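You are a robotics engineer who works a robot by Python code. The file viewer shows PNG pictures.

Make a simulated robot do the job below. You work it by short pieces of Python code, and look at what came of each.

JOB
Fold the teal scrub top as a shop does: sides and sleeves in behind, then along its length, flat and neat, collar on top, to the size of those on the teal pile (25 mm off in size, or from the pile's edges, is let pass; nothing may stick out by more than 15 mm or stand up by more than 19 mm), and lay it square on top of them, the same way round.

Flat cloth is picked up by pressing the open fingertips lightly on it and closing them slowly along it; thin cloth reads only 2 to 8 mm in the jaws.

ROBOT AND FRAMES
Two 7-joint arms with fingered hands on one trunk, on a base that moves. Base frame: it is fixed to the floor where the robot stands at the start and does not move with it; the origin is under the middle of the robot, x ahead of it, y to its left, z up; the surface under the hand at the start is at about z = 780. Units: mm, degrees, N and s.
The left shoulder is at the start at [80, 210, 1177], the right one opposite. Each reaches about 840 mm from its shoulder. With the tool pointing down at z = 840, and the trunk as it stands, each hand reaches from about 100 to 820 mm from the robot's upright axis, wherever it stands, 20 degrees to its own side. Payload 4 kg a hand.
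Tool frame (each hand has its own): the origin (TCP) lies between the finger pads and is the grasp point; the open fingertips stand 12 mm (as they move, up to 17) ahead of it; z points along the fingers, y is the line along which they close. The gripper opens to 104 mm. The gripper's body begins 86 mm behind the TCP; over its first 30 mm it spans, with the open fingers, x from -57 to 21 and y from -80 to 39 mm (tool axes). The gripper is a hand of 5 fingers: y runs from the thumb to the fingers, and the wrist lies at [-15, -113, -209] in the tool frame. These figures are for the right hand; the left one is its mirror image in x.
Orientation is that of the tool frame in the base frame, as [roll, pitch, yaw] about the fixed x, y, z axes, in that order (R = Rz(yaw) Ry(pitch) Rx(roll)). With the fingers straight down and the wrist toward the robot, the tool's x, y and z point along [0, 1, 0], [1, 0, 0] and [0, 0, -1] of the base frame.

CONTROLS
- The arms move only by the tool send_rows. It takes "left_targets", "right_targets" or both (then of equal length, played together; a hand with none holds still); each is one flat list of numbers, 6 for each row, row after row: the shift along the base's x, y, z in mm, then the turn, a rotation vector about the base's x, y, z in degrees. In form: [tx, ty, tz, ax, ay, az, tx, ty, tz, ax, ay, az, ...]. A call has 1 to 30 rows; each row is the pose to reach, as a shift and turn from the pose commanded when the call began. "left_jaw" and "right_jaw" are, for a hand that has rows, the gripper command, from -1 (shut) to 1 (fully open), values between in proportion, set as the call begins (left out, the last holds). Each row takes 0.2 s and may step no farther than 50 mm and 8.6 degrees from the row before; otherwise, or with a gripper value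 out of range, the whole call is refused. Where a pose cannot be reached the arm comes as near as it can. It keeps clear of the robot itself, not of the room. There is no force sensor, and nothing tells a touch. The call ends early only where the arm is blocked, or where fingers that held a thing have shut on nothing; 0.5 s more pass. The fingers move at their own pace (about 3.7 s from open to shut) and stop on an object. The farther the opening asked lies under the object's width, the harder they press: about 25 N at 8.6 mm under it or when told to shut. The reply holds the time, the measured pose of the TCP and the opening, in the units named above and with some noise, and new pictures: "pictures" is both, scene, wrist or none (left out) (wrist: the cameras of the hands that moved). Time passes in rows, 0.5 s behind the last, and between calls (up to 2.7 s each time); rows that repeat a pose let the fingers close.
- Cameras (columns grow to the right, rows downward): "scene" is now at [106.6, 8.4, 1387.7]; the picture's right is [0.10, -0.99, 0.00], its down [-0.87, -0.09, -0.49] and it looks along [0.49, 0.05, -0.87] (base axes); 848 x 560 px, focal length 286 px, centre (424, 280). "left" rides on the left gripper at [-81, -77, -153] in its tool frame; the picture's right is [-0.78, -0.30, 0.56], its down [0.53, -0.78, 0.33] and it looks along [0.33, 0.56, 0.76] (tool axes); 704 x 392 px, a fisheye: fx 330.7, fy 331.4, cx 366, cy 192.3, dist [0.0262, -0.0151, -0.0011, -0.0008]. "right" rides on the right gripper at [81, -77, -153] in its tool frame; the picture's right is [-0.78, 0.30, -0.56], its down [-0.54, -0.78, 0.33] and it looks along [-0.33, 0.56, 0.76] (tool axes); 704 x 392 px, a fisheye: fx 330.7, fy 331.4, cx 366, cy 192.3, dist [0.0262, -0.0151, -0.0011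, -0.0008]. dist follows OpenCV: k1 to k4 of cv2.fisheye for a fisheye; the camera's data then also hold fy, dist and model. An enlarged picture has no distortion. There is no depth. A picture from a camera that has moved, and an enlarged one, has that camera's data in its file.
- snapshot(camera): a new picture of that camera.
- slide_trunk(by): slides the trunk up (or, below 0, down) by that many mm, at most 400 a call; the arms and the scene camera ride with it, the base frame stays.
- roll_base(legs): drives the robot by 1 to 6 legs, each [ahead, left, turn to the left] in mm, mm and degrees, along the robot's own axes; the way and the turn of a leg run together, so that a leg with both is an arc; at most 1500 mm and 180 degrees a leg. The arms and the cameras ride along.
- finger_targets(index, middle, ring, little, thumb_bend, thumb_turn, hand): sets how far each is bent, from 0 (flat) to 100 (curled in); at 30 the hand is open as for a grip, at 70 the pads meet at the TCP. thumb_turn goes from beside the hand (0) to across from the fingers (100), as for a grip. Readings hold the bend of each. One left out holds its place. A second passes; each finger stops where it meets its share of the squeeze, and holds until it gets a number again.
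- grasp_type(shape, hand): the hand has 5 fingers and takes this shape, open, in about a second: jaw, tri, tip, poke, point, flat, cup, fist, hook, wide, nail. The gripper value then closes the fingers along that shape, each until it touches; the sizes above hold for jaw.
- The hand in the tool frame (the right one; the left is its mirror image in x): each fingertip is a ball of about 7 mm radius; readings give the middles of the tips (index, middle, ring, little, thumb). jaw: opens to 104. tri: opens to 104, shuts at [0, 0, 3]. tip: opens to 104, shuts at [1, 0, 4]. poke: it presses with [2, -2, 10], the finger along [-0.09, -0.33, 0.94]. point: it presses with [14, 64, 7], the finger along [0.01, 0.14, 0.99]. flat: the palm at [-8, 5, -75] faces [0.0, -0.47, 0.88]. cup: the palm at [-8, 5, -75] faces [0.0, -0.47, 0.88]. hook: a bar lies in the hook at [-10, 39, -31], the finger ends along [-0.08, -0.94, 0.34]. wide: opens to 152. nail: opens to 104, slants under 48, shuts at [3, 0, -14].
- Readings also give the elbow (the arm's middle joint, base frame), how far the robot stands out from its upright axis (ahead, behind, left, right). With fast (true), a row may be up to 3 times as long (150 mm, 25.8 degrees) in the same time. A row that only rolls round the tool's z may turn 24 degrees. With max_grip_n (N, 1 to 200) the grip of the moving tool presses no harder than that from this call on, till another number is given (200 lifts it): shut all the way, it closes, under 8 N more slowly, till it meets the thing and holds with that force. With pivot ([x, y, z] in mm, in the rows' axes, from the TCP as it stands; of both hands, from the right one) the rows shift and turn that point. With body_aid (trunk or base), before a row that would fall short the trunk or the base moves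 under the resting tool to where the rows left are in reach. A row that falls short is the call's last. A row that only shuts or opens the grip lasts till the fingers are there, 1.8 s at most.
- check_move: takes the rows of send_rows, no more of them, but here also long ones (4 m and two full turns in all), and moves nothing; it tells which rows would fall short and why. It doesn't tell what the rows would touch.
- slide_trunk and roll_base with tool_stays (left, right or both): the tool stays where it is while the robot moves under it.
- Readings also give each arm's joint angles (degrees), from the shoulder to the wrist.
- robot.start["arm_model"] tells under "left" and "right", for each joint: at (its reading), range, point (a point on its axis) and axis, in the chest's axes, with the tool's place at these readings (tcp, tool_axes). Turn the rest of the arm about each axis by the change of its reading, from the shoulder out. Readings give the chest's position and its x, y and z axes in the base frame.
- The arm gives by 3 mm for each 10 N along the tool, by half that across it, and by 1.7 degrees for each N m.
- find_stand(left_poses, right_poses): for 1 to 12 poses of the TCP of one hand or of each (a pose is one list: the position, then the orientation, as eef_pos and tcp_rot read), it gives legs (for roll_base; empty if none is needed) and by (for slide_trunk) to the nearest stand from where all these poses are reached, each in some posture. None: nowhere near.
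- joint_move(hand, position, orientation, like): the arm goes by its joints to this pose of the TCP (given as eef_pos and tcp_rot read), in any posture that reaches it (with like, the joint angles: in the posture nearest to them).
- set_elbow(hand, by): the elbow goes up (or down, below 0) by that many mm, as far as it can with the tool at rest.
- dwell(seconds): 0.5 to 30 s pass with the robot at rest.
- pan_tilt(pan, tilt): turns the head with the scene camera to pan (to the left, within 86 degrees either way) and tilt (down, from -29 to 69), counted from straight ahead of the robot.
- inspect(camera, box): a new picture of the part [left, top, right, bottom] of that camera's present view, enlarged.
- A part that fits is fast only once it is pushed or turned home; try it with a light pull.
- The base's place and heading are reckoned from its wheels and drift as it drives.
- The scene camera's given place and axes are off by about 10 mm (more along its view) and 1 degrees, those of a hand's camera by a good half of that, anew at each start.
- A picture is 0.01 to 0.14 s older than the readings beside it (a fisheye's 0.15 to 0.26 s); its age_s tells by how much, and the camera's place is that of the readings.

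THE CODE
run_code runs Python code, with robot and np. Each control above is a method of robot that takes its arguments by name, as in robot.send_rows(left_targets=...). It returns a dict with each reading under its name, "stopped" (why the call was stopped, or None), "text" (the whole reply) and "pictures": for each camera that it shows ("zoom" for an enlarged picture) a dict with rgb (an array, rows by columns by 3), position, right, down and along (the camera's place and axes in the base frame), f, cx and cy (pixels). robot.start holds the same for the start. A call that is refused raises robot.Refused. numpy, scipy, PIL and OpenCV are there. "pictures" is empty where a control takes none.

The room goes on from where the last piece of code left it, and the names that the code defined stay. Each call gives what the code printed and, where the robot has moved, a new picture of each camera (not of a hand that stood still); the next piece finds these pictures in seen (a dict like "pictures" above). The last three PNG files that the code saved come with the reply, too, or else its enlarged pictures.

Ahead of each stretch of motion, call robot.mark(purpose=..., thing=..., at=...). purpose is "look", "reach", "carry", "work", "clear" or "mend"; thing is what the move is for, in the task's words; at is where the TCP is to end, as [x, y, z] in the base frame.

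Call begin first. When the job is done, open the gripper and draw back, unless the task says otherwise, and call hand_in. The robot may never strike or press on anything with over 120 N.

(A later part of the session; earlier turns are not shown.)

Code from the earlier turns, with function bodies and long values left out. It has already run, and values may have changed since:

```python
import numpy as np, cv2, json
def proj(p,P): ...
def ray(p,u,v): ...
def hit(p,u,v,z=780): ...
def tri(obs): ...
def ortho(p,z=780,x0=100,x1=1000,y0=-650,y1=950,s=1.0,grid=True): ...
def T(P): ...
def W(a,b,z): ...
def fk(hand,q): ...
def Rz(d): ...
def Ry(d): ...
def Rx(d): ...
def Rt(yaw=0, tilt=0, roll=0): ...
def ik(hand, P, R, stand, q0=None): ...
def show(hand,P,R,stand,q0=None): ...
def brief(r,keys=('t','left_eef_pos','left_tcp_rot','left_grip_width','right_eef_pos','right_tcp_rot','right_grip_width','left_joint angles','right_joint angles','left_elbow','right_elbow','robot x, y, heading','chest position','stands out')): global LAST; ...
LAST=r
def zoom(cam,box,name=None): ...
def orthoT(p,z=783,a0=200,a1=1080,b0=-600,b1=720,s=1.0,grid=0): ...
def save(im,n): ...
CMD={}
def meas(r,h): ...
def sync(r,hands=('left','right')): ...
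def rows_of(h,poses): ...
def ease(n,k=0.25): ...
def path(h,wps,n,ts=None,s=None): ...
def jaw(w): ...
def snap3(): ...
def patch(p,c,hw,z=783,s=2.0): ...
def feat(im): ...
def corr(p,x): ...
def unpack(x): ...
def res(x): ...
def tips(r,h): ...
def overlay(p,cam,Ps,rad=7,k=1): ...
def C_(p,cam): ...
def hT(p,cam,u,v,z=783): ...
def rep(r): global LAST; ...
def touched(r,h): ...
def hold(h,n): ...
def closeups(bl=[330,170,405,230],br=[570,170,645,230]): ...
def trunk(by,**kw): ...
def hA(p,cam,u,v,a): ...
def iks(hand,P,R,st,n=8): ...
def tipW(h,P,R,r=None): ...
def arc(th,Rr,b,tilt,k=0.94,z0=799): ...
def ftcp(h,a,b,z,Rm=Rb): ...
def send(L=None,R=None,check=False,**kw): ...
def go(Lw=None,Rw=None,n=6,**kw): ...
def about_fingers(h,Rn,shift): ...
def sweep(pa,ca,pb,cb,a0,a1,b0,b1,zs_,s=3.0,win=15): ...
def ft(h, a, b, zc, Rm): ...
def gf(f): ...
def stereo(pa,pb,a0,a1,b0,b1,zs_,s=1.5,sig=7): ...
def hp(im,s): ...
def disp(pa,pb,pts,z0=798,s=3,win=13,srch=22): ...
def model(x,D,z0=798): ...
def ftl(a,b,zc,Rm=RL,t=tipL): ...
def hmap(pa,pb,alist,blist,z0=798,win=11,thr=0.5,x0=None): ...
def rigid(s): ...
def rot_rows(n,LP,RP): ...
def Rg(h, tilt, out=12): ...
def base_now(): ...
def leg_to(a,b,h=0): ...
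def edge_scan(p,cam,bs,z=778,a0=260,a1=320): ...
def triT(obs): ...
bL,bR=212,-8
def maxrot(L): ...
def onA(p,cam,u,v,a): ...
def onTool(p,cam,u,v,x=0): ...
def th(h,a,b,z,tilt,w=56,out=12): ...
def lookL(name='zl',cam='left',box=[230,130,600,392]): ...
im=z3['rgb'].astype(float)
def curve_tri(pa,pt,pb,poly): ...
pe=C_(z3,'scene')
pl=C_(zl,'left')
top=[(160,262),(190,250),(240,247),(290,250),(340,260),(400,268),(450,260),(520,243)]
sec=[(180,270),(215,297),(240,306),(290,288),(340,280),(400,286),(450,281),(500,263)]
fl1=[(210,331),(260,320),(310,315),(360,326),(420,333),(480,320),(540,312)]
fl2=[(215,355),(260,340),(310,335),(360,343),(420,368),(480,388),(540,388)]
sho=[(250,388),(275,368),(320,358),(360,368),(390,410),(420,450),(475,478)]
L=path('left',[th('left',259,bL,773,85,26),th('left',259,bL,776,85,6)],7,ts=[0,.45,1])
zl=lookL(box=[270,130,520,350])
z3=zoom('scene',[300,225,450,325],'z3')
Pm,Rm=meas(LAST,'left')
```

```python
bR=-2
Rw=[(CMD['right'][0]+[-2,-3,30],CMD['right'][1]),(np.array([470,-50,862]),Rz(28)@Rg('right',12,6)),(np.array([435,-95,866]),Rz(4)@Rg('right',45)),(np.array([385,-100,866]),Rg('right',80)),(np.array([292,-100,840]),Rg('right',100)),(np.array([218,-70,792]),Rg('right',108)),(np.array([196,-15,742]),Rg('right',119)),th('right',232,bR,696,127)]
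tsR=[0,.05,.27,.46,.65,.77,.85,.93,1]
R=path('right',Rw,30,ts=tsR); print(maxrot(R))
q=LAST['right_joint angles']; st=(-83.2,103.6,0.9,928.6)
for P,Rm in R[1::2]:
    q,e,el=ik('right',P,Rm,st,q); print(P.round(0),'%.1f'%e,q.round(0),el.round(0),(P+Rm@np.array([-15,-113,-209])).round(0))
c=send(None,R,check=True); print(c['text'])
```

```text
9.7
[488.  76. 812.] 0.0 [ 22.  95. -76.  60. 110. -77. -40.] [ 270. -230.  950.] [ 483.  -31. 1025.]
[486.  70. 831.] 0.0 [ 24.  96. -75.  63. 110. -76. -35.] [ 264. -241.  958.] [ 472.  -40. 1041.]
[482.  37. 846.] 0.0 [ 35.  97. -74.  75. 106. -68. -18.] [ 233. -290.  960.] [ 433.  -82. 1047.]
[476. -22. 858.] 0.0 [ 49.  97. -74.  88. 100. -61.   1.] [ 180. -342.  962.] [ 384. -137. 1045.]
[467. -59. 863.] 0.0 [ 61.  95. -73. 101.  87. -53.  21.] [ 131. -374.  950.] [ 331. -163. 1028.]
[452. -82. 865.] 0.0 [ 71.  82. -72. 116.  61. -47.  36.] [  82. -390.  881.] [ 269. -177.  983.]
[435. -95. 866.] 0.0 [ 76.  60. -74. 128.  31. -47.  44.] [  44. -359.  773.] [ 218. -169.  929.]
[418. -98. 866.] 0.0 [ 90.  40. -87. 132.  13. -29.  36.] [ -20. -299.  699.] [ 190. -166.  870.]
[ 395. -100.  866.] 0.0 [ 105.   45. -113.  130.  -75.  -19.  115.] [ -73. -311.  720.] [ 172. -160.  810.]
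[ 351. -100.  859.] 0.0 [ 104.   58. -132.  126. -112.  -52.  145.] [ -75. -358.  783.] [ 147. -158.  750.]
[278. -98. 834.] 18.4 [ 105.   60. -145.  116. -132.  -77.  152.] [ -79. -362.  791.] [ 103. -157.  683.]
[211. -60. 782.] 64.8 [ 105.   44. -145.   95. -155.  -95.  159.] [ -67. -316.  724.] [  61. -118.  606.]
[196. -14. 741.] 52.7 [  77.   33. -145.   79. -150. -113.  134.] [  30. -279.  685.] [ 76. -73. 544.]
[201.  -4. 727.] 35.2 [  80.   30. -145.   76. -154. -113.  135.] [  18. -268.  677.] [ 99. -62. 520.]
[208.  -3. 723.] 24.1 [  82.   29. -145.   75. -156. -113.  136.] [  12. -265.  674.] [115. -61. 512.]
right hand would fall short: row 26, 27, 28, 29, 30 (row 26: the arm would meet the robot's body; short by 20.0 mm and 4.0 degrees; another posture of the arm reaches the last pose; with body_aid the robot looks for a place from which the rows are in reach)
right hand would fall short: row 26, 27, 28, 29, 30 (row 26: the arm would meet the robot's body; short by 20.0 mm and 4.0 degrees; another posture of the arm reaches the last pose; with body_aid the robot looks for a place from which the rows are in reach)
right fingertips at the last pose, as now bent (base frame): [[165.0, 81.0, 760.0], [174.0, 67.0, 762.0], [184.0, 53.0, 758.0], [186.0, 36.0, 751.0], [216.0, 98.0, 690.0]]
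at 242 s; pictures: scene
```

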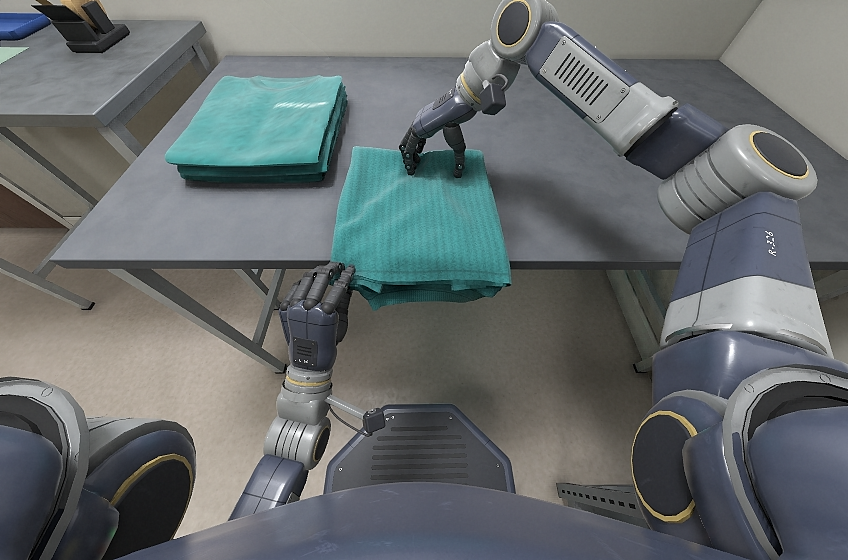

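```python
ze=zoom('scene',[420,250,530,323]); im=ze['rgb'].astype(float); save(np.clip(255*(im/255)**0.55,0,255).astype(np.uint8),'ze')
zl=lookL(box=[560,20,704,260])
zk=zoom('scene',[520,440,660,533],'zk')
S=snap3()
print(hT(S['scene'],'scene',557,484,0))
```

```text
[ -47.6 -344.1    0. ]
at 246 s; pictures: ze.png, zl.png, zk.png
```

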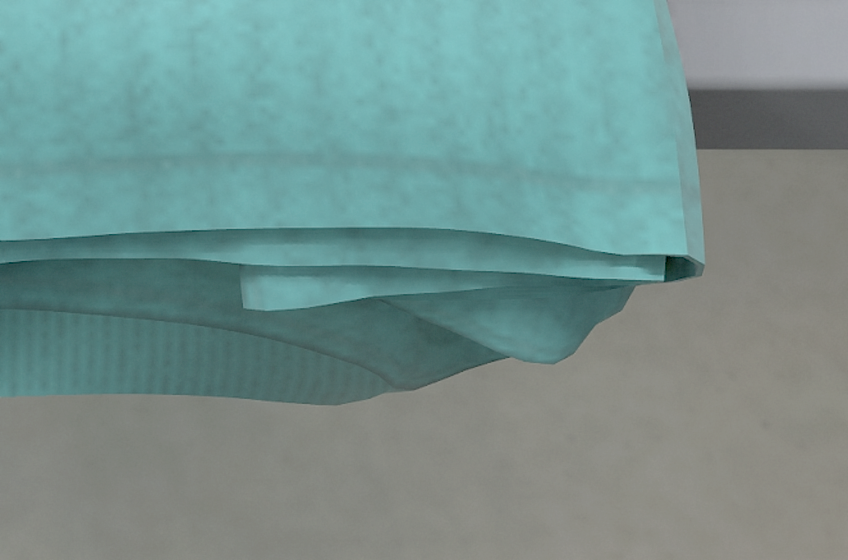

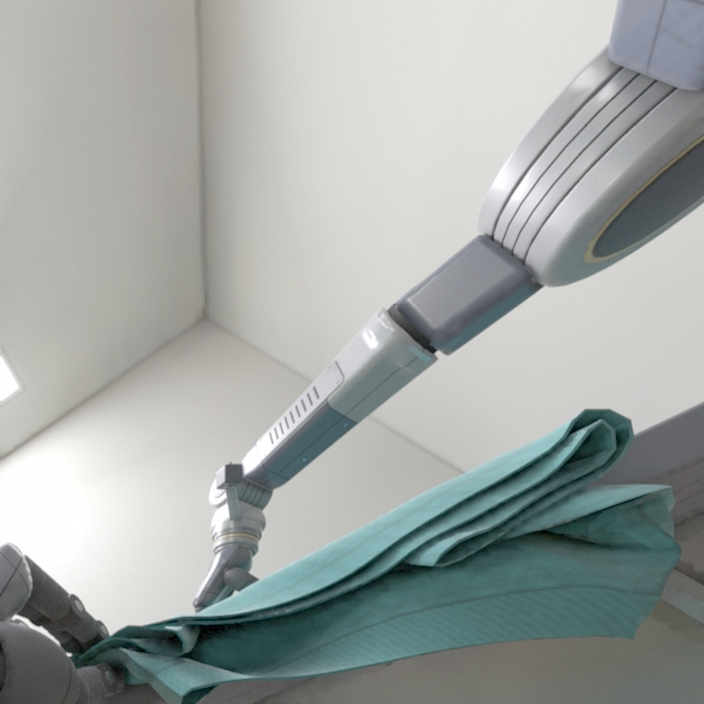

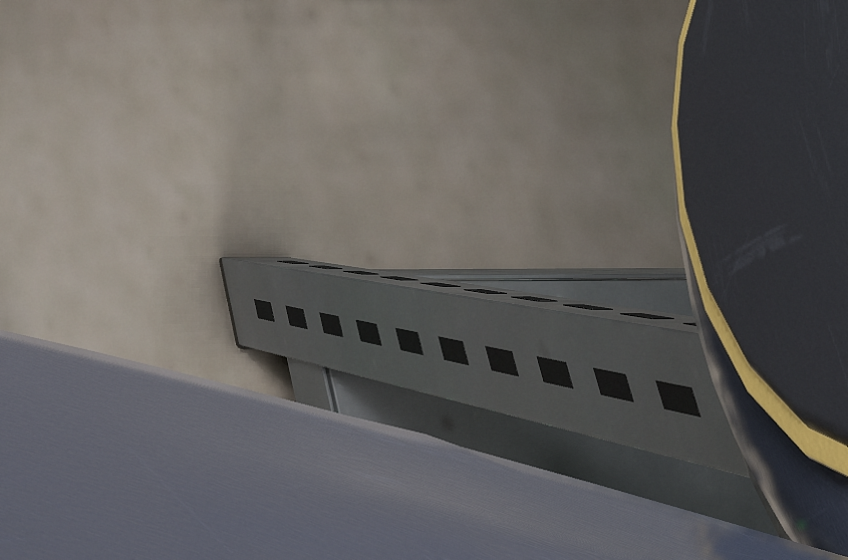

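```python
robot.mark(purpose='reach',thing='teal scrub top: right shoulder corner with the hem',at=W(258,-6,787).round(0).tolist())
r=trunk(160,tool_stays='both')
bR=-6
Rw=[(CMD['right'][0]+[-2,-3,30],CMD['right'][1]),(np.array([430,0,868]),Rz(26)@Rg('right',14,6)),(np.array([340,-22,882]),Rz(3)@Rg('right',45)),(np.array([238,-18,856]),Rg('right',72)),(np.array([200,-8,790]),Rg('right',91)),(np.array([206,bR,746]),Rg('right',106))]
tsR=[0,.05,.36,.6,.79,.91,1]
R=path('right',Rw,30,ts=tsR); print(maxrot(R))
q=LAST['right_joint angles']; st=(-83.2,103.6,0.9,LAST['chest position'][2])
for P,Rm in R[1::3]:
    q,e,el=ik('right',P,Rm,st,q); print(P.round(0),'%.1f'%e,q.round(0),el.round(0),(P+Rm@np.array([-15,-113,-209])).round(0))
c=send(None,R[1::2]+[th('right',286,bR,690,106,104),th('right',286,bR,712,106,104),th('right',262,bR,772,90,40)],check=True); print(c['text'])
```

```text
t 248.8 stopped: None chest z 1086.7 base [-83.2 103.6] 0.9
  left [257.5 212.4 787.2] dev [ 0.4 -0.2 -0. ] [ 0.1 -0.3 -0. ] w 0.0 q [-1, -36, -9, 88, -7, 69, 1] el [-201.  318.  856.] bend [67.0, 70.0, 71.0, 72.0, 68.0, 100.0]
  right [489.6  75.8 797.3] dev [ 0.6 -0.8  1.5] [-0.1 -0.1 -0. ] w 74.5 q [23, 77, -86, 61, 102, -62, -47] el [ 261. -234. 1019.] bend [41.0, 42.0, 46.0, 47.0, 42.0, 99.0]
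7.2
[488.  76. 812.] 0.0 [ 23.  78. -85.  62. 102. -63. -46.] [ 261. -235. 1026.] [ 483.  -31. 1025.]
[483.  67. 837.] 0.0 [ 29.  80. -85.  70.  99. -59. -35.] [ 248. -263. 1034.] [ 459.  -48. 1044.]
[464.  35. 855.] 0.0 [ 43.  78. -87.  90.  84. -49.  -6.] [ 202. -317. 1026.] [ 392.  -85. 1048.]
[436.   4. 866.] 0.0 [ 55.  69. -84. 108.  56. -53.  26.] [ 145. -343.  977.] [ 317. -104. 1042.]
[399. -13. 876.] 0.0 [ 72.  48. -92. 125.  25. -53.  36.] [  53. -325.  889.] [ 225. -109. 1008.]
[348. -22. 882.] 0.0 [ 105.   41. -133.  135.  -24.  -37.   61.] [ -67. -304.  870.] [134. -96. 954.]
[283. -21. 873.] 49.0 [  50.   63. -145.  135.  -56. -100.  107.] [ 168. -322.  967.] [ 53. -84. 877.]
[223. -16. 842.] 101.1 [  41.   35. -145.  106.  -89. -113.  101.] [ 133. -235.  852.] [  2. -74. 775.]
[200.  -7. 779.] 90.8 [  77.   18. -145.   52. -140. -113.  151.] [  14. -216.  808.] [  9. -65. 650.]
[204.  -6. 750.] 64.5 [  92.   16. -145.   46. -156. -113.  159.] [ -16. -205.  804.] [ 38. -64. 590.]
every row is in reach
every row is in reach
right fingertips at the last pose, as now bent (base frame): [[237.0, 111.0, 844.0], [248.0, 97.0, 844.0], [255.0, 81.0, 839.0], [254.0, 63.0, 837.0], [240.0, 105.0, 756.0]]
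at 249 s; pictures: scene
```

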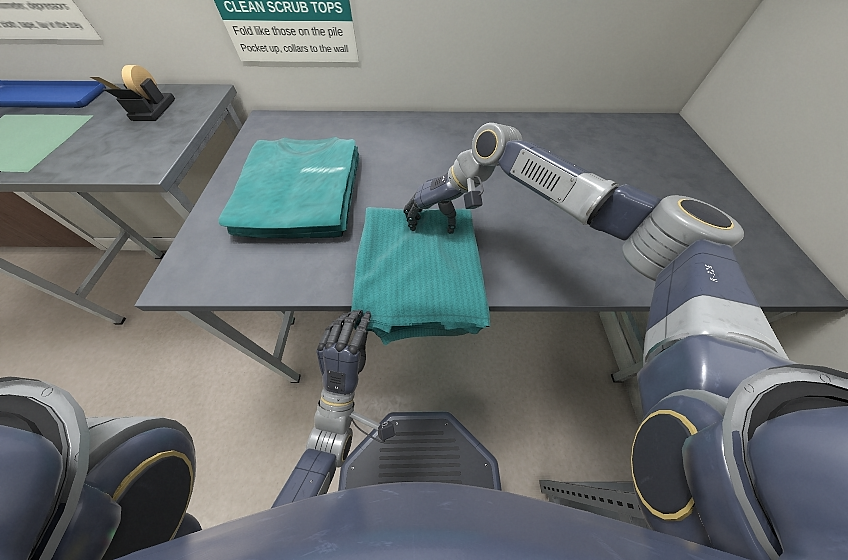

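```python
R1=path('right',[Rw[0],Rw[1],(np.array([392,-14,877]),Rz(13)@Rg('right',29,9))],12,ts=[0,.1,.75,1]); print(maxrot(R1))
r=send(None,R1,right_jaw=1)
el=T(r['right_elbow'])
R2=path('right',Rw[2:],14,ts=[0,.21,.56,.81,1]); print(maxrot(R2))
c=send(None,R2,check=True)
q=r['right_joint angles']
for P,Rm in R2[1::2]:
    q,e,el_=ik('right',P,Rm,st,q); print(P.round(0),'%.1f'%e,q.round(0),el_.round(0))
```

```text
8.6
t 252.7 stopped: None chest z 1087.2 base [-83.2 103.6] 0.9
  left [257.2 212.1 787.5] dev [ 0.2 -0.5  0.3] [ 0.1 -0.3 -0. ] w 0.0 q [-1, -36, -9, 88, -7, 69, 1] el [-201.  318.  856.] bend [67.0, 70.0, 71.0, 72.0, 68.0, 100.0]
  right [392.1 -14.3 876.5] dev [ 0.1 -0.3 -0.5] [0.1 0.  0.1] w 95.9 q [74, 56, -100, 128, 15, -49, 54] el [  53. -351.  923.] bend [30.0, 30.0, 30.0, 30.0, 35.0, 97.0]
7.1
every row is in reach
[374. -18. 880.] 0.0 [  84.   49. -110.  132.   -0.  -46.   56.] [   8. -336.  893.]
[332. -22. 882.] 0.0 [ 105.   48. -143.  136.  -50.  -40.   85.] [ -71. -328.  896.]
[277. -20. 872.] 53.2 [  41.   62. -145.  134.  -55. -112.  107.] [ 200. -289.  962.]
[233. -17. 852.] 93.3 [  41.   40. -145.  115.  -82. -113.   98.] [ 149. -247.  869.]
[202.  -9. 803.] 107.1 [  54.   23. -145.   70. -116. -113.  129.] [  68. -217.  816.]
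[201.  -6. 763.] 76.3 [  87.   17. -145.   48. -151. -113.  157.] [  -6. -210.  805.]
[206.  -6. 746.] 60.9 [  94.   16. -145.   46. -157. -113.  159.] [ -18. -204.  803.]
at 253 s; pictures: scene, right
```

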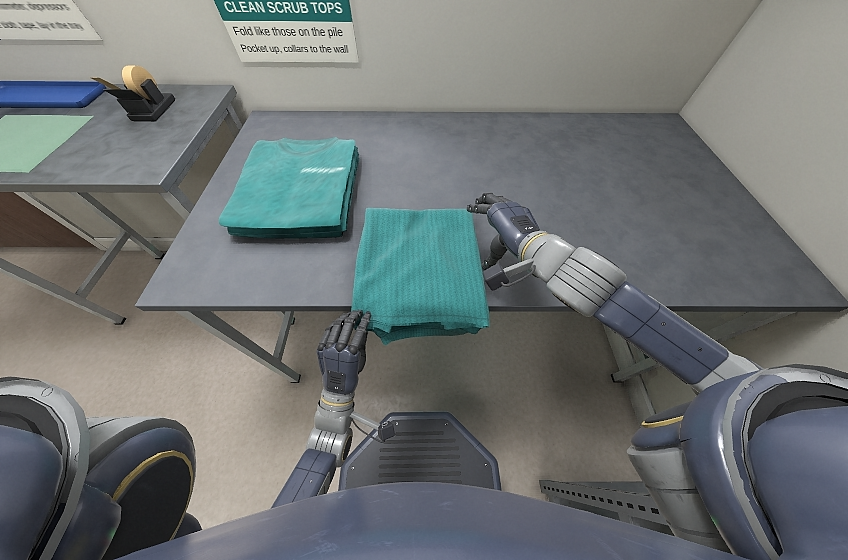

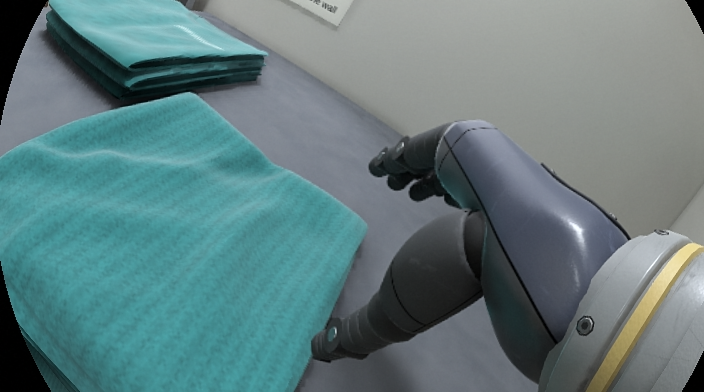

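```python
r=robot.set_elbow(hand='right',by=-132); rep(r)
c=send(None,R2,check=True)
q=r['right_joint angles']
for P,Rm in R2[1::2]:
    q,e,el_=ik('right',P,Rm,st,q); print(P.round(0),'%.1f'%e,q.round(0),el_.round(0))
```

```text
t 256.5 stopped: None chest z 1088.2 base [-83.2 103.6] 0.9
  left [257.2 212.5 787.5] dev [ 0.1 -0.1  0.3] [ 0.1 -0.3 -0.1] w 0.0 q [-1, -36, -9, 88, -7, 70, 1] el [-199.  319.  857.] bend [67.0, 70.0, 71.0, 72.0, 68.0, 100.0]
  right [391.8 -13.6 877. ] dev [-0.2  0.4  0. ] [0.1 0.1 0.2] w 95.9 q [72, 14, -77, 128, 22, -63, 5] el [   1. -174.  796.] bend [30.0, 30.0, 30.0, 30.0, 35.0, 97.0]
every row is in reach
[374. -18. 880.] 0.0 [ 64. -13. -58. 132.  21. -60. -22.] [-53. -42. 797.]
[332. -22. 882.] 0.0 [ 43. -39. -30. 136.  49. -37. -58.] [-159.   24.  865.]
[277. -20. 872.] 0.0 [  55.  -61.  -15.  129.   99.  -59. -114.] [-166.  111.  957.]
[233. -17. 852.] 0.0 [  57.  -61.   -6.  115.  119.  -81. -131.] [-155.  120.  959.]
[202.  -9. 803.] 0.0 [  57.  -51.   -4.   92.  128. -100. -143.] [-138.   98.  912.]
[201.  -6. 763.] 0.0 [  57.  -36.   -9.   69.  133. -113. -154.] [-113.   53.  857.]
[206.  -6. 746.] 0.0 [  37.  -26.  -14.   57.  150. -113. -170.] [-126.  -23.  826.]
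at 257 s; pictures: scene
```

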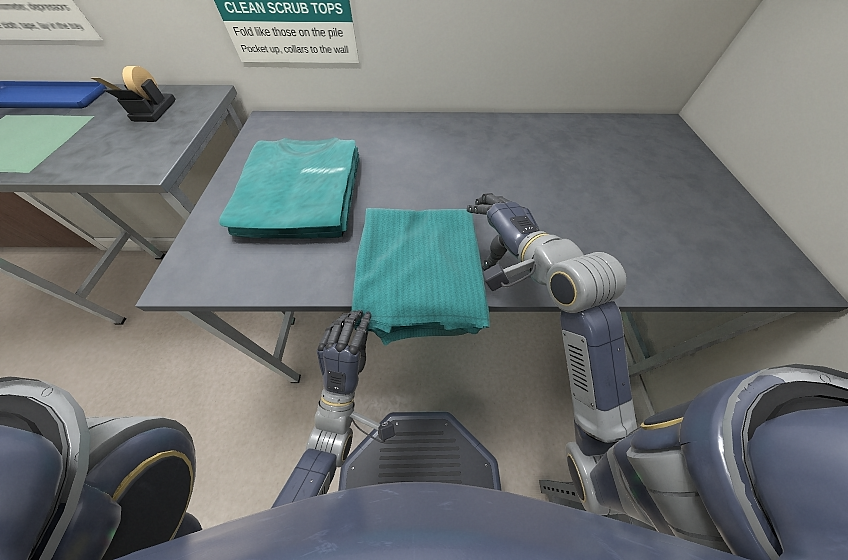

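```python
sc=[th('right',286,bR,690,106,100),th('right',286,bR,712,106,100),th('right',262,bR,772,90,40)]
c=send(None,R2+sc,check=True)
if 'every row' in c['text']:
    r=send(None,R2)
    print(r['right_fingertips'])
    zr=lookL('zr','right',[60,100,460,392])
    ze=zoom('scene',[420,285,530,358]); im=ze['rgb'].astype(float); save(np.clip(255*(im/255)**0.55,0,255).astype(np.uint8),'ze')
    zl=lookL(box=[560,20,704,260])
```

```text
every row is in reach
t 263.6 stopped: None chest z 1088.2 base [-83.2 103.6] 0.9
  left [256.8 212.7 787.8] dev [-0.2  0.1  0.6] [ 0.1 -0.3 -0. ] w 0.0 q [-1, -36, -9, 88, -7, 70, 1] el [-200.  319.  857.] bend [67.0, 70.0, 71.0, 72.0, 68.0, 100.0]
  right [205.8  -5.5 746.3] dev [-0.2  0.5  0.3] [ 0.1 -0.2 -0.1] w 95.9 q [-28, -21, -3, 56, 10, 109, -16] el [-113. -167.  816.] bend [30.0, 30.0, 30.0, 30.0, 35.0, 97.0]
[[5.8, 58.8, 3.1], [-11.1, 58.5, 3.9], [-27.9, 59.2, -0.3], [-43.0, 57.6, -19.3], [0.1, -60.1, 1.7]]
at 264 s; pictures: scene, right, zr.png, ze.png, zl.png
```

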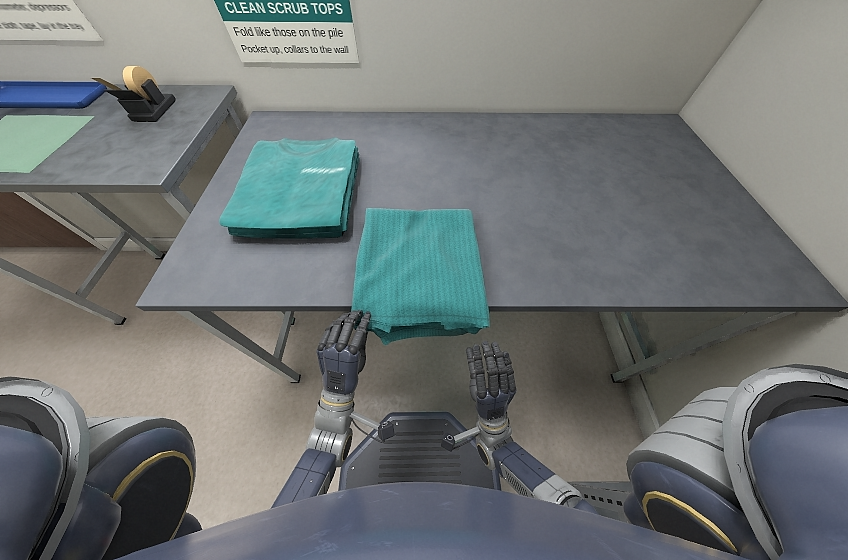

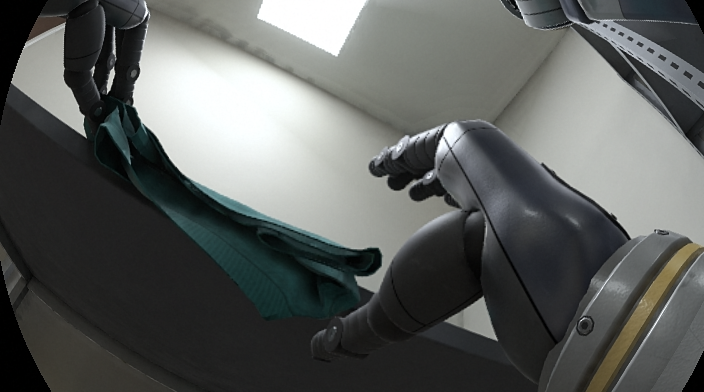

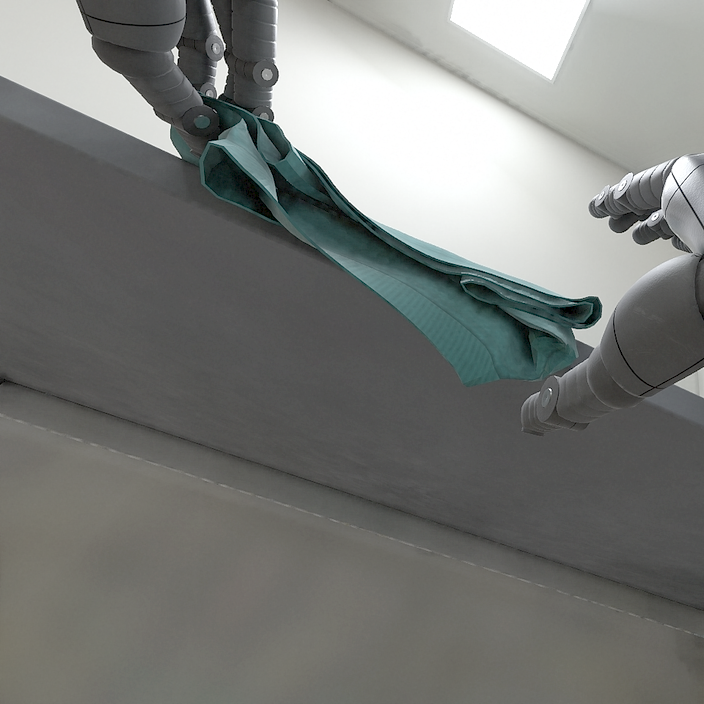

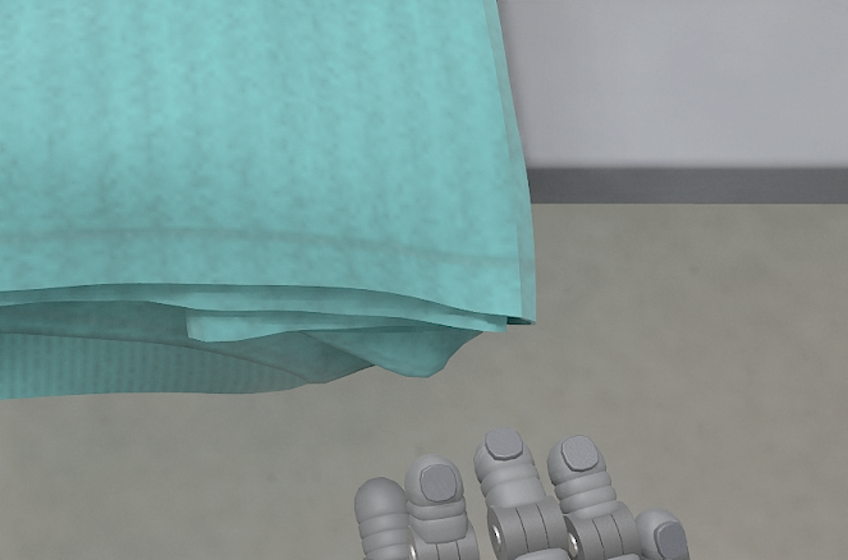

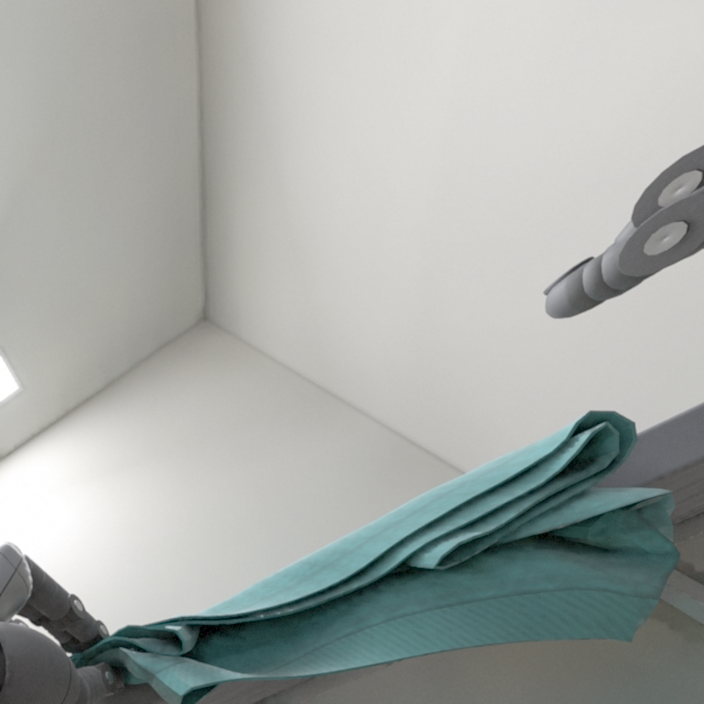

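```python
zr=lookL('zr','right',[245,205,400,360])
pr=C_(zr,'right'); pl=C_(zl,'left'); pe=C_(ze,'scene')
def px(p,P): return proj(p,W(*P)).round(0).tolist()
for nm,P in dict(tip=(257.7,22,701.3),neck=(253.2,7.8,711.2),sh=(250.9,-9.2,724.5),sleeve=(254.1,-30.9,743.8),hem=(245.5,-37.1,771.2)).items(): print(nm,px(pr,P),px(pl,P),px(pe,P))
```

```text
tip [159.0, 503.0] [629.0, 638.0] [286.0, 371.0]
neck [284.0, 464.0] [658.0, 594.0] [340.0, 373.0]
sh [418.0, 422.0] [675.0, 542.0] [407.0, 363.0]
sleeve [552.0, 377.0] [666.0, 486.0] [496.0, 325.0]
hem [630.0, 240.0] [626.0, 423.0] [543.0, 314.0]
at 267 s; pictures: zr.png
```

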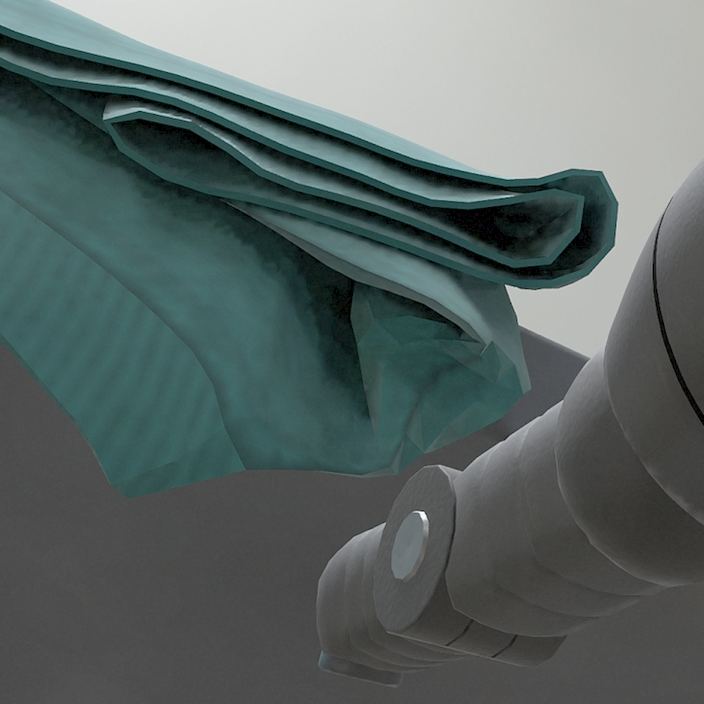

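```python
for nm,o in dict(tip=[(pr,128,496),(pl,630,641)],neck=[(pr,245,470),(pl,660,600)],sh=[(pr,392,474),(pl,681,556)],sleeveout=[(pr,529,392),(pl,672,492)],sleevetip=[(pr,487,342),(pl,645,495)],hemout=[(pr,617,215),(pl,636,430)],flapin=[(pr,105,122),(pl,440,568)]).items(): print(nm,triT(o))
print(triT([(pr,487,342),(pe,428,377)]),triT([(pr,245,470),(pe,322,383)]),triT([(pr,617,215),(pe,536,322)]))
top=[(0,28),(150,78),(300,128),(420,168),(520,188),(570,172)]
for p in ((330,287),(400,294),(450,305)): print('top',curve_tri(pe,p,pr,top))
fl=[(230,202),(330,225),(430,255),(510,285),(560,287)]
for p in ((330,331),(400,330),(450,331)): print('flap',curve_tri(pe,p,pr,fl))
Pm,Rm=meas(LAST,'right'); print([(Pm+Rm@np.array(t)).round(1).tolist() for t in LAST['right_fingertips']])
print('upper',[onTool(zr,'right',u,v)[1:].tolist() for u,v in ((330,560),(380,527),(435,466),(465,468),(560,402),(605,352),(620,280),(704,160))])
```

```text
tip (array([254.9,  26. , 700.2]), array([0.9, 0.9]))
neck (array([251.2,  12.5, 708.5]), array([1.4, 1.4]))
sh (array([255.3,  -9.5, 718.6]), array([1.2, 1.2]))
sleeveout (array([253.4, -27.7, 739.9]), array([1., 1.]))
sleevetip (array([249.3, -17. , 742.5]), array([0.9, 0.9]))
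hemout (array([238.6, -29.4, 766.6]), array([2.1, 2.1]))
flapin (array([246.6,  53.9, 748.4]), array([1.2, 1.2]))
(array([241.8, -13.1, 736.3]), array([0.9, 0.9])) (array([251.7,  12.9, 707.5]), array([0.2, 0.2])) (array([242.9, -33.7, 773.3]), array([1., 1.]))
top ([253.9, 17.6, 769.6], np.float64(0.2), (342, 142))
top ([251.3, -0.3, 771.0], np.float64(0.1), (439, 172))
top ([247.7, -13.0, 772.1], np.float64(0.1), (511, 186))
flap ([250.0, 15.7, 749.6], np.float64(0.0), (324, 224))
flap ([249.1, -3.0, 752.2], np.float64(0.1), (431, 256))
flap ([248.5, -16.1, 753.0], np.float64(0.1), (501, 282))
[[191.2, 0.8, 803.3], [195.4, -15.6, 804.2], [194.5, -32.9, 804.6], [180.1, -51.6, 798.7], [224.2, -4.9, 689.0]]
upper [[-58.0, 22.9], [-53.5, 11.9], [-45.8, 2.8], [-46.3, -5.0], [-39.1, -21.9], [-33.6, -28.2], [-24.4, -26.9], [-10.4, -37.3]]
at 267 s; pictures: none, as the robot has not moved
```

```python
bR=2
sc=[th('right',255,bR,693,106,104),th('right',288,bR,696,106,104),th('right',295,bR,703,106,104),th('right',291,bR,711,106,104),th('right',280,bR,718,106,104),th('right',268,bR,730,106,104),th('right',262,bR,741,105,104)]
R=path('right',sc,13)
c=send(None,R,check=True)
if 'every row' in c['text']:
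    r=send(None,R)
    zr=lookL('zr','right',[200,170,440,392])
    ze=zoom('scene',[420,285,530,358]); im=ze['rgb'].astype(float); save(np.clip(255*(im/255)**0.55,0,255).astype(np.uint8),'ze')
    zl=lookL(box=[560,20,704,260])
```

```text
every row is in reach
t 271.7 stopped: None chest z 1088.3 base [-83.2 103.6] 0.9
  left [256.8 212.7 787.9] dev [-0.2  0.1  0.7] [ 0.1 -0.3 -0.1] w 0.0 q [-1, -36, -9, 88, -7, 70, 1] el [-200.  319.  857.] bend [67.0, 70.0, 71.0, 72.0, 68.0, 100.0]
  right [243.1   1.7 798.4] dev [-0.5  0.3  0.2] [0.  0.2 0.2] w 95.9 q [-30, -25, 0, 72, 9, 94, -16] el [-126. -178.  824.] bend [30.0, 30.0, 30.0, 30.0, 35.0, 97.0]
at 272 s; pictures: scene, right, zr.png, ze.png, zl.png
```

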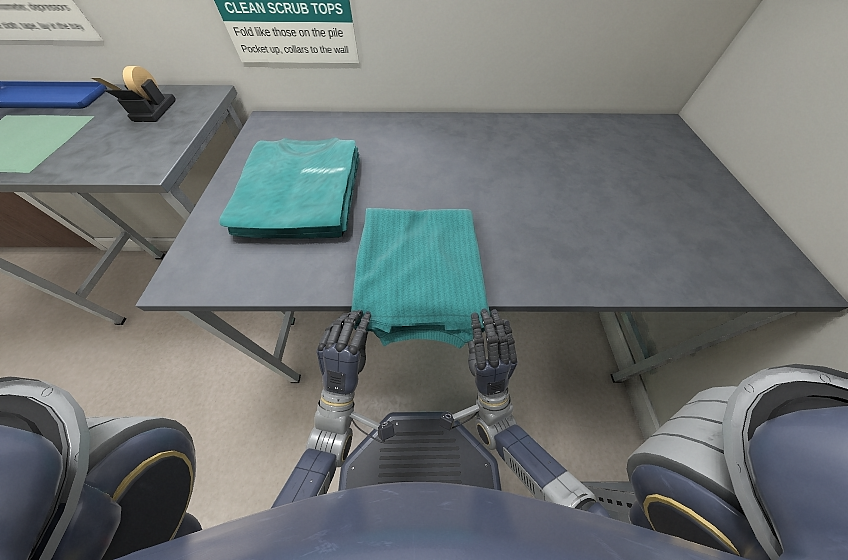

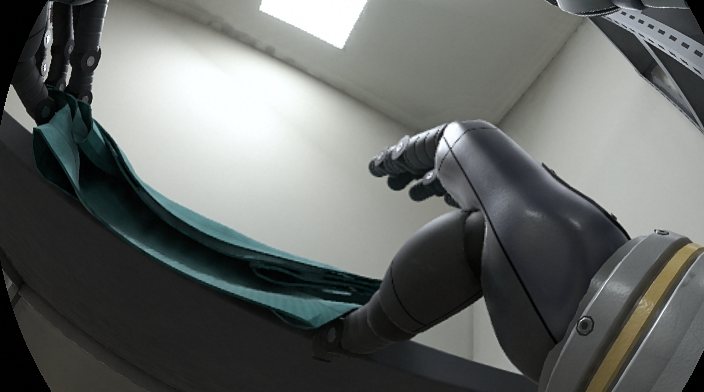

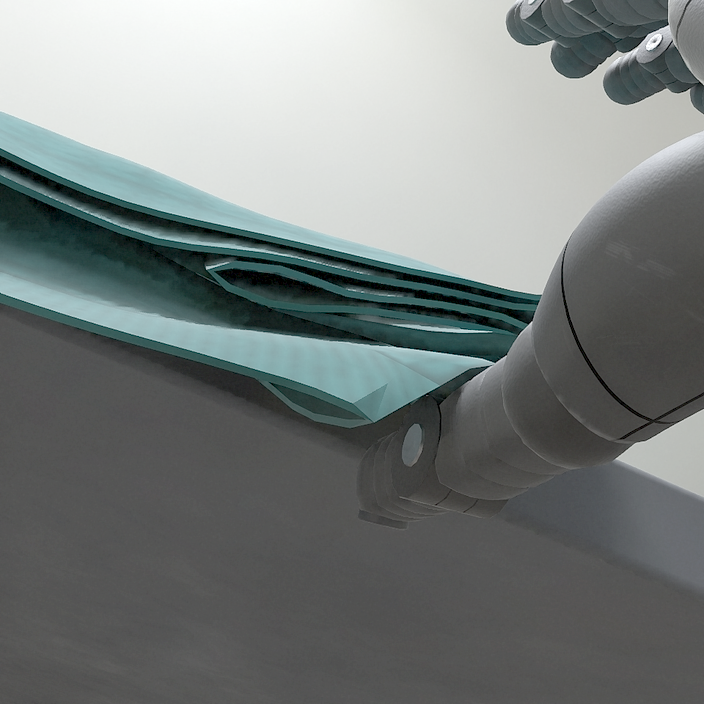

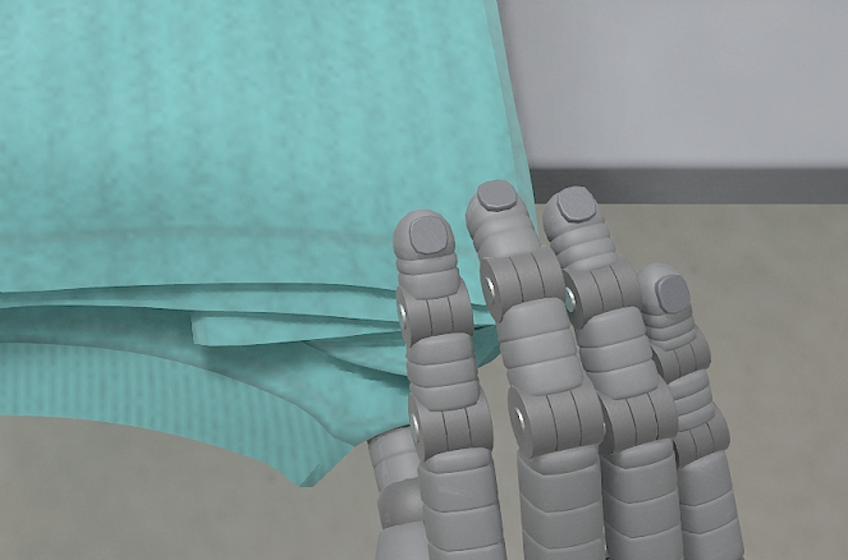

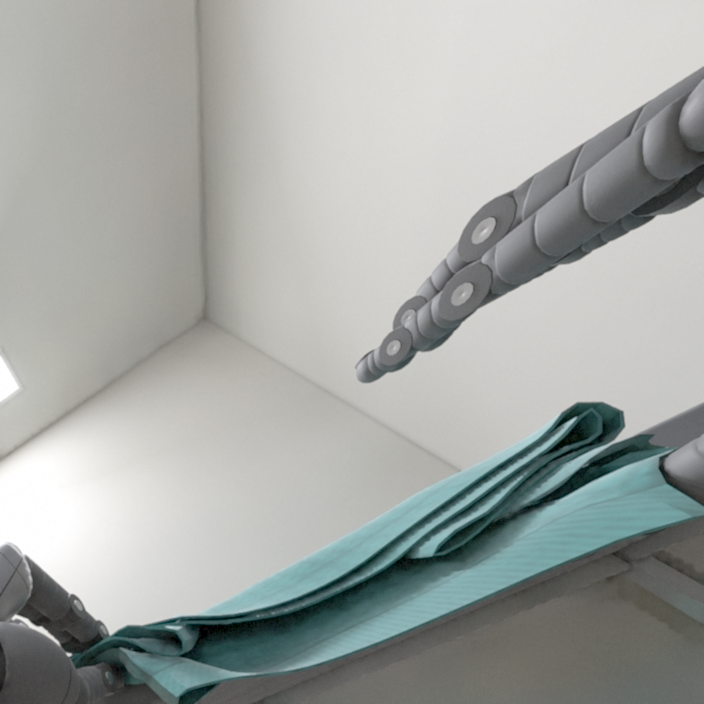

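```python
n=11
R=[th('right',262-4*min(1,s*1.6),bR,741+(771-741)*s,105-17*s,104-64*s) for s in np.linspace(0,1,n+1)[1:]]
r=send(None,R,right_jaw=jaw(40))
zr=lookL('zr','right',[200,150,440,372])
ze=zoom('scene',[420,285,530,358]); im=ze['rgb'].astype(float); save(np.clip(255*(im/255)**0.55,0,255).astype(np.uint8),'ze')
zl=lookL(box=[560,0,704,240])
Pm,Rm=meas(LAST,'right'); print([(Pm+Rm@np.array(t)).round(1).tolist() for t in LAST['right_fingertips']])
```

```text
t 276.9 stopped: None chest z 1088.3 base [-83.2 103.6] 0.9
  left [256.8 212.8 787.9] dev [-0.3  0.2  0.7] [ 0.1 -0.3 -0. ] w 0.0 q [-1, -36, -9, 88, -7, 70, 1] el [-200.  319.  857.] bend [67.0, 70.0, 71.0, 72.0, 68.0, 100.0]
  right [255.5   1.9 799. ] dev [-0.5  0.5 -0.1] [0.1 0.1 0.1] w 39.4 q [-28, -34, -4, 89, 16, 73, -17] el [-164. -195.  852.] bend [55.0, 55.0, 55.0, 54.0, 55.0, 100.0]
[[259.1, 8.1, 826.0], [263.5, -8.6, 826.2], [262.9, -25.6, 824.9], [253.9, -40.9, 829.3], [257.5, 2.3, 770.2]]
at 277 s; pictures: scene, right, zr.png, ze.png, zl.png
```

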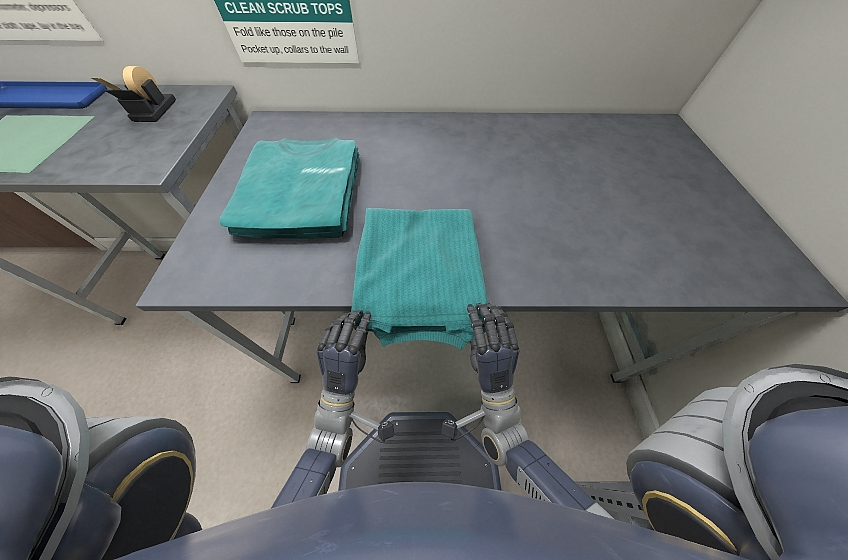

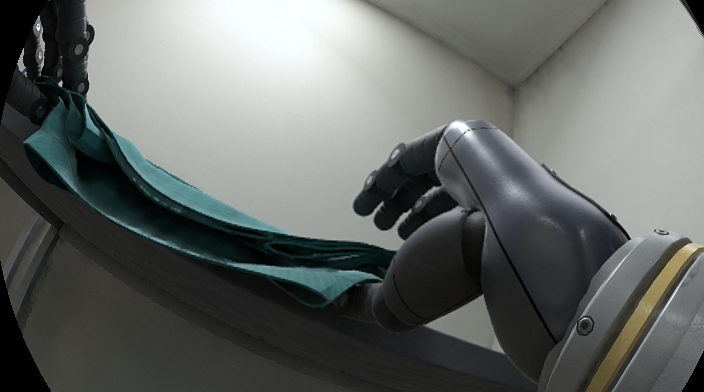

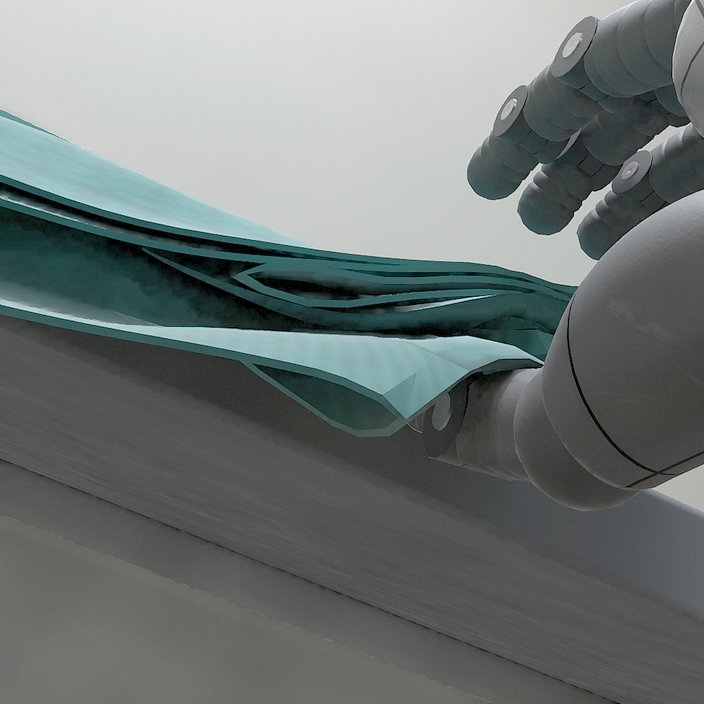

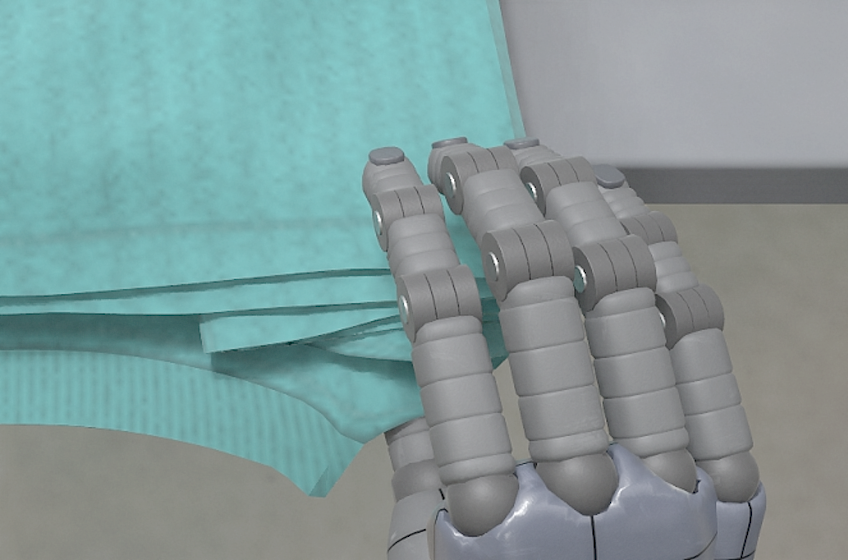

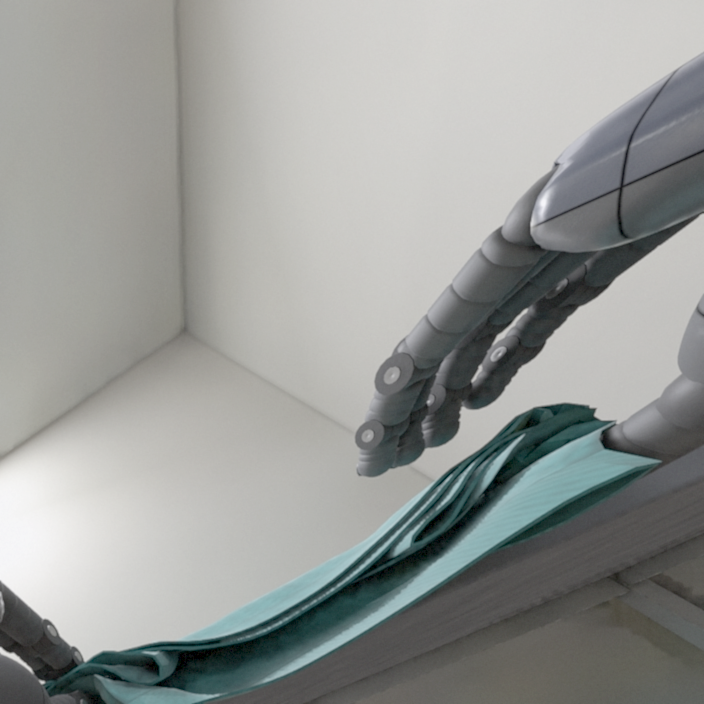

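```python
pr=C_(zr,'right'); pe=C_(ze,'scene')
top=[(0,188),(150,228),(250,247),(330,258),(400,264),(470,272),(530,285),(570,300)]
for p in ((250,281),(330,272),(385,269)): print('top',curve_tri(pe,p,pr,top))
sec=[(0,207),(150,246),(250,258),(330,265),(400,276),(470,279),(540,296)]
for p in ((250,313),(330,308),(385,303)): print('sec',curve_tri(pe,p,pr,sec))
fl=[(240,278),(280,298),(330,305),(400,298),(470,292),(520,292)]
for p in ((250,349),(330,335),(385,318)): print('flap',curve_tri(pe,p,pr,fl))
print('tip',triT([(pe,318,496),(pr,403,419)]),'neck',triT([(pe,362,443),(pr,470,371)]))
sho=[(470,371),(500,360),(545,364)]
for p in ((390,430),(415,419)): print('sho',curve_tri(pe,p,pr,sho))
zs=zoom('scene',[320,190,530,360],'zs')
save(orthoT(C_(zs,'scene'),790,180,620,-80,300,2,50),'o')
```

```text
top ([250.7, 39.9, 780.7], np.float64(0.2), (321, 257))
top ([250.1, 20.4, 787.8], np.float64(0.1), (416, 266))
top ([249.0, 6.9, 792.0], np.float64(0.0), (481, 274))
sec ([243.7, 40.2, 776.5], np.float64(0.0), (316, 264))
sec ([242.3, 20.3, 782.8], np.float64(0.0), (420, 277))
sec ([241.5, 6.8, 787.6], np.float64(0.1), (487, 283))
flap ([237.7, 39.6, 767.0], np.float64(0.0), (304, 301))
flap ([237.2, 19.9, 777.2], np.float64(0.1), (419, 296))
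flap ([238.8, 6.8, 784.7], np.float64(0.1), (486, 292))
tip (array([204.6,  21.6, 747.9]), array([0.4, 0.4])) neck (array([214.2,  11.5, 761.1]), array([0., 0.]))
sho ([215.9, 4.8, 766.1], np.float64(0.0), (511, 361))
sho ([217.8, -1.5, 768.7], np.float64(0.0), (543, 364))
at 277 s; pictures: zs.png, o.png
```

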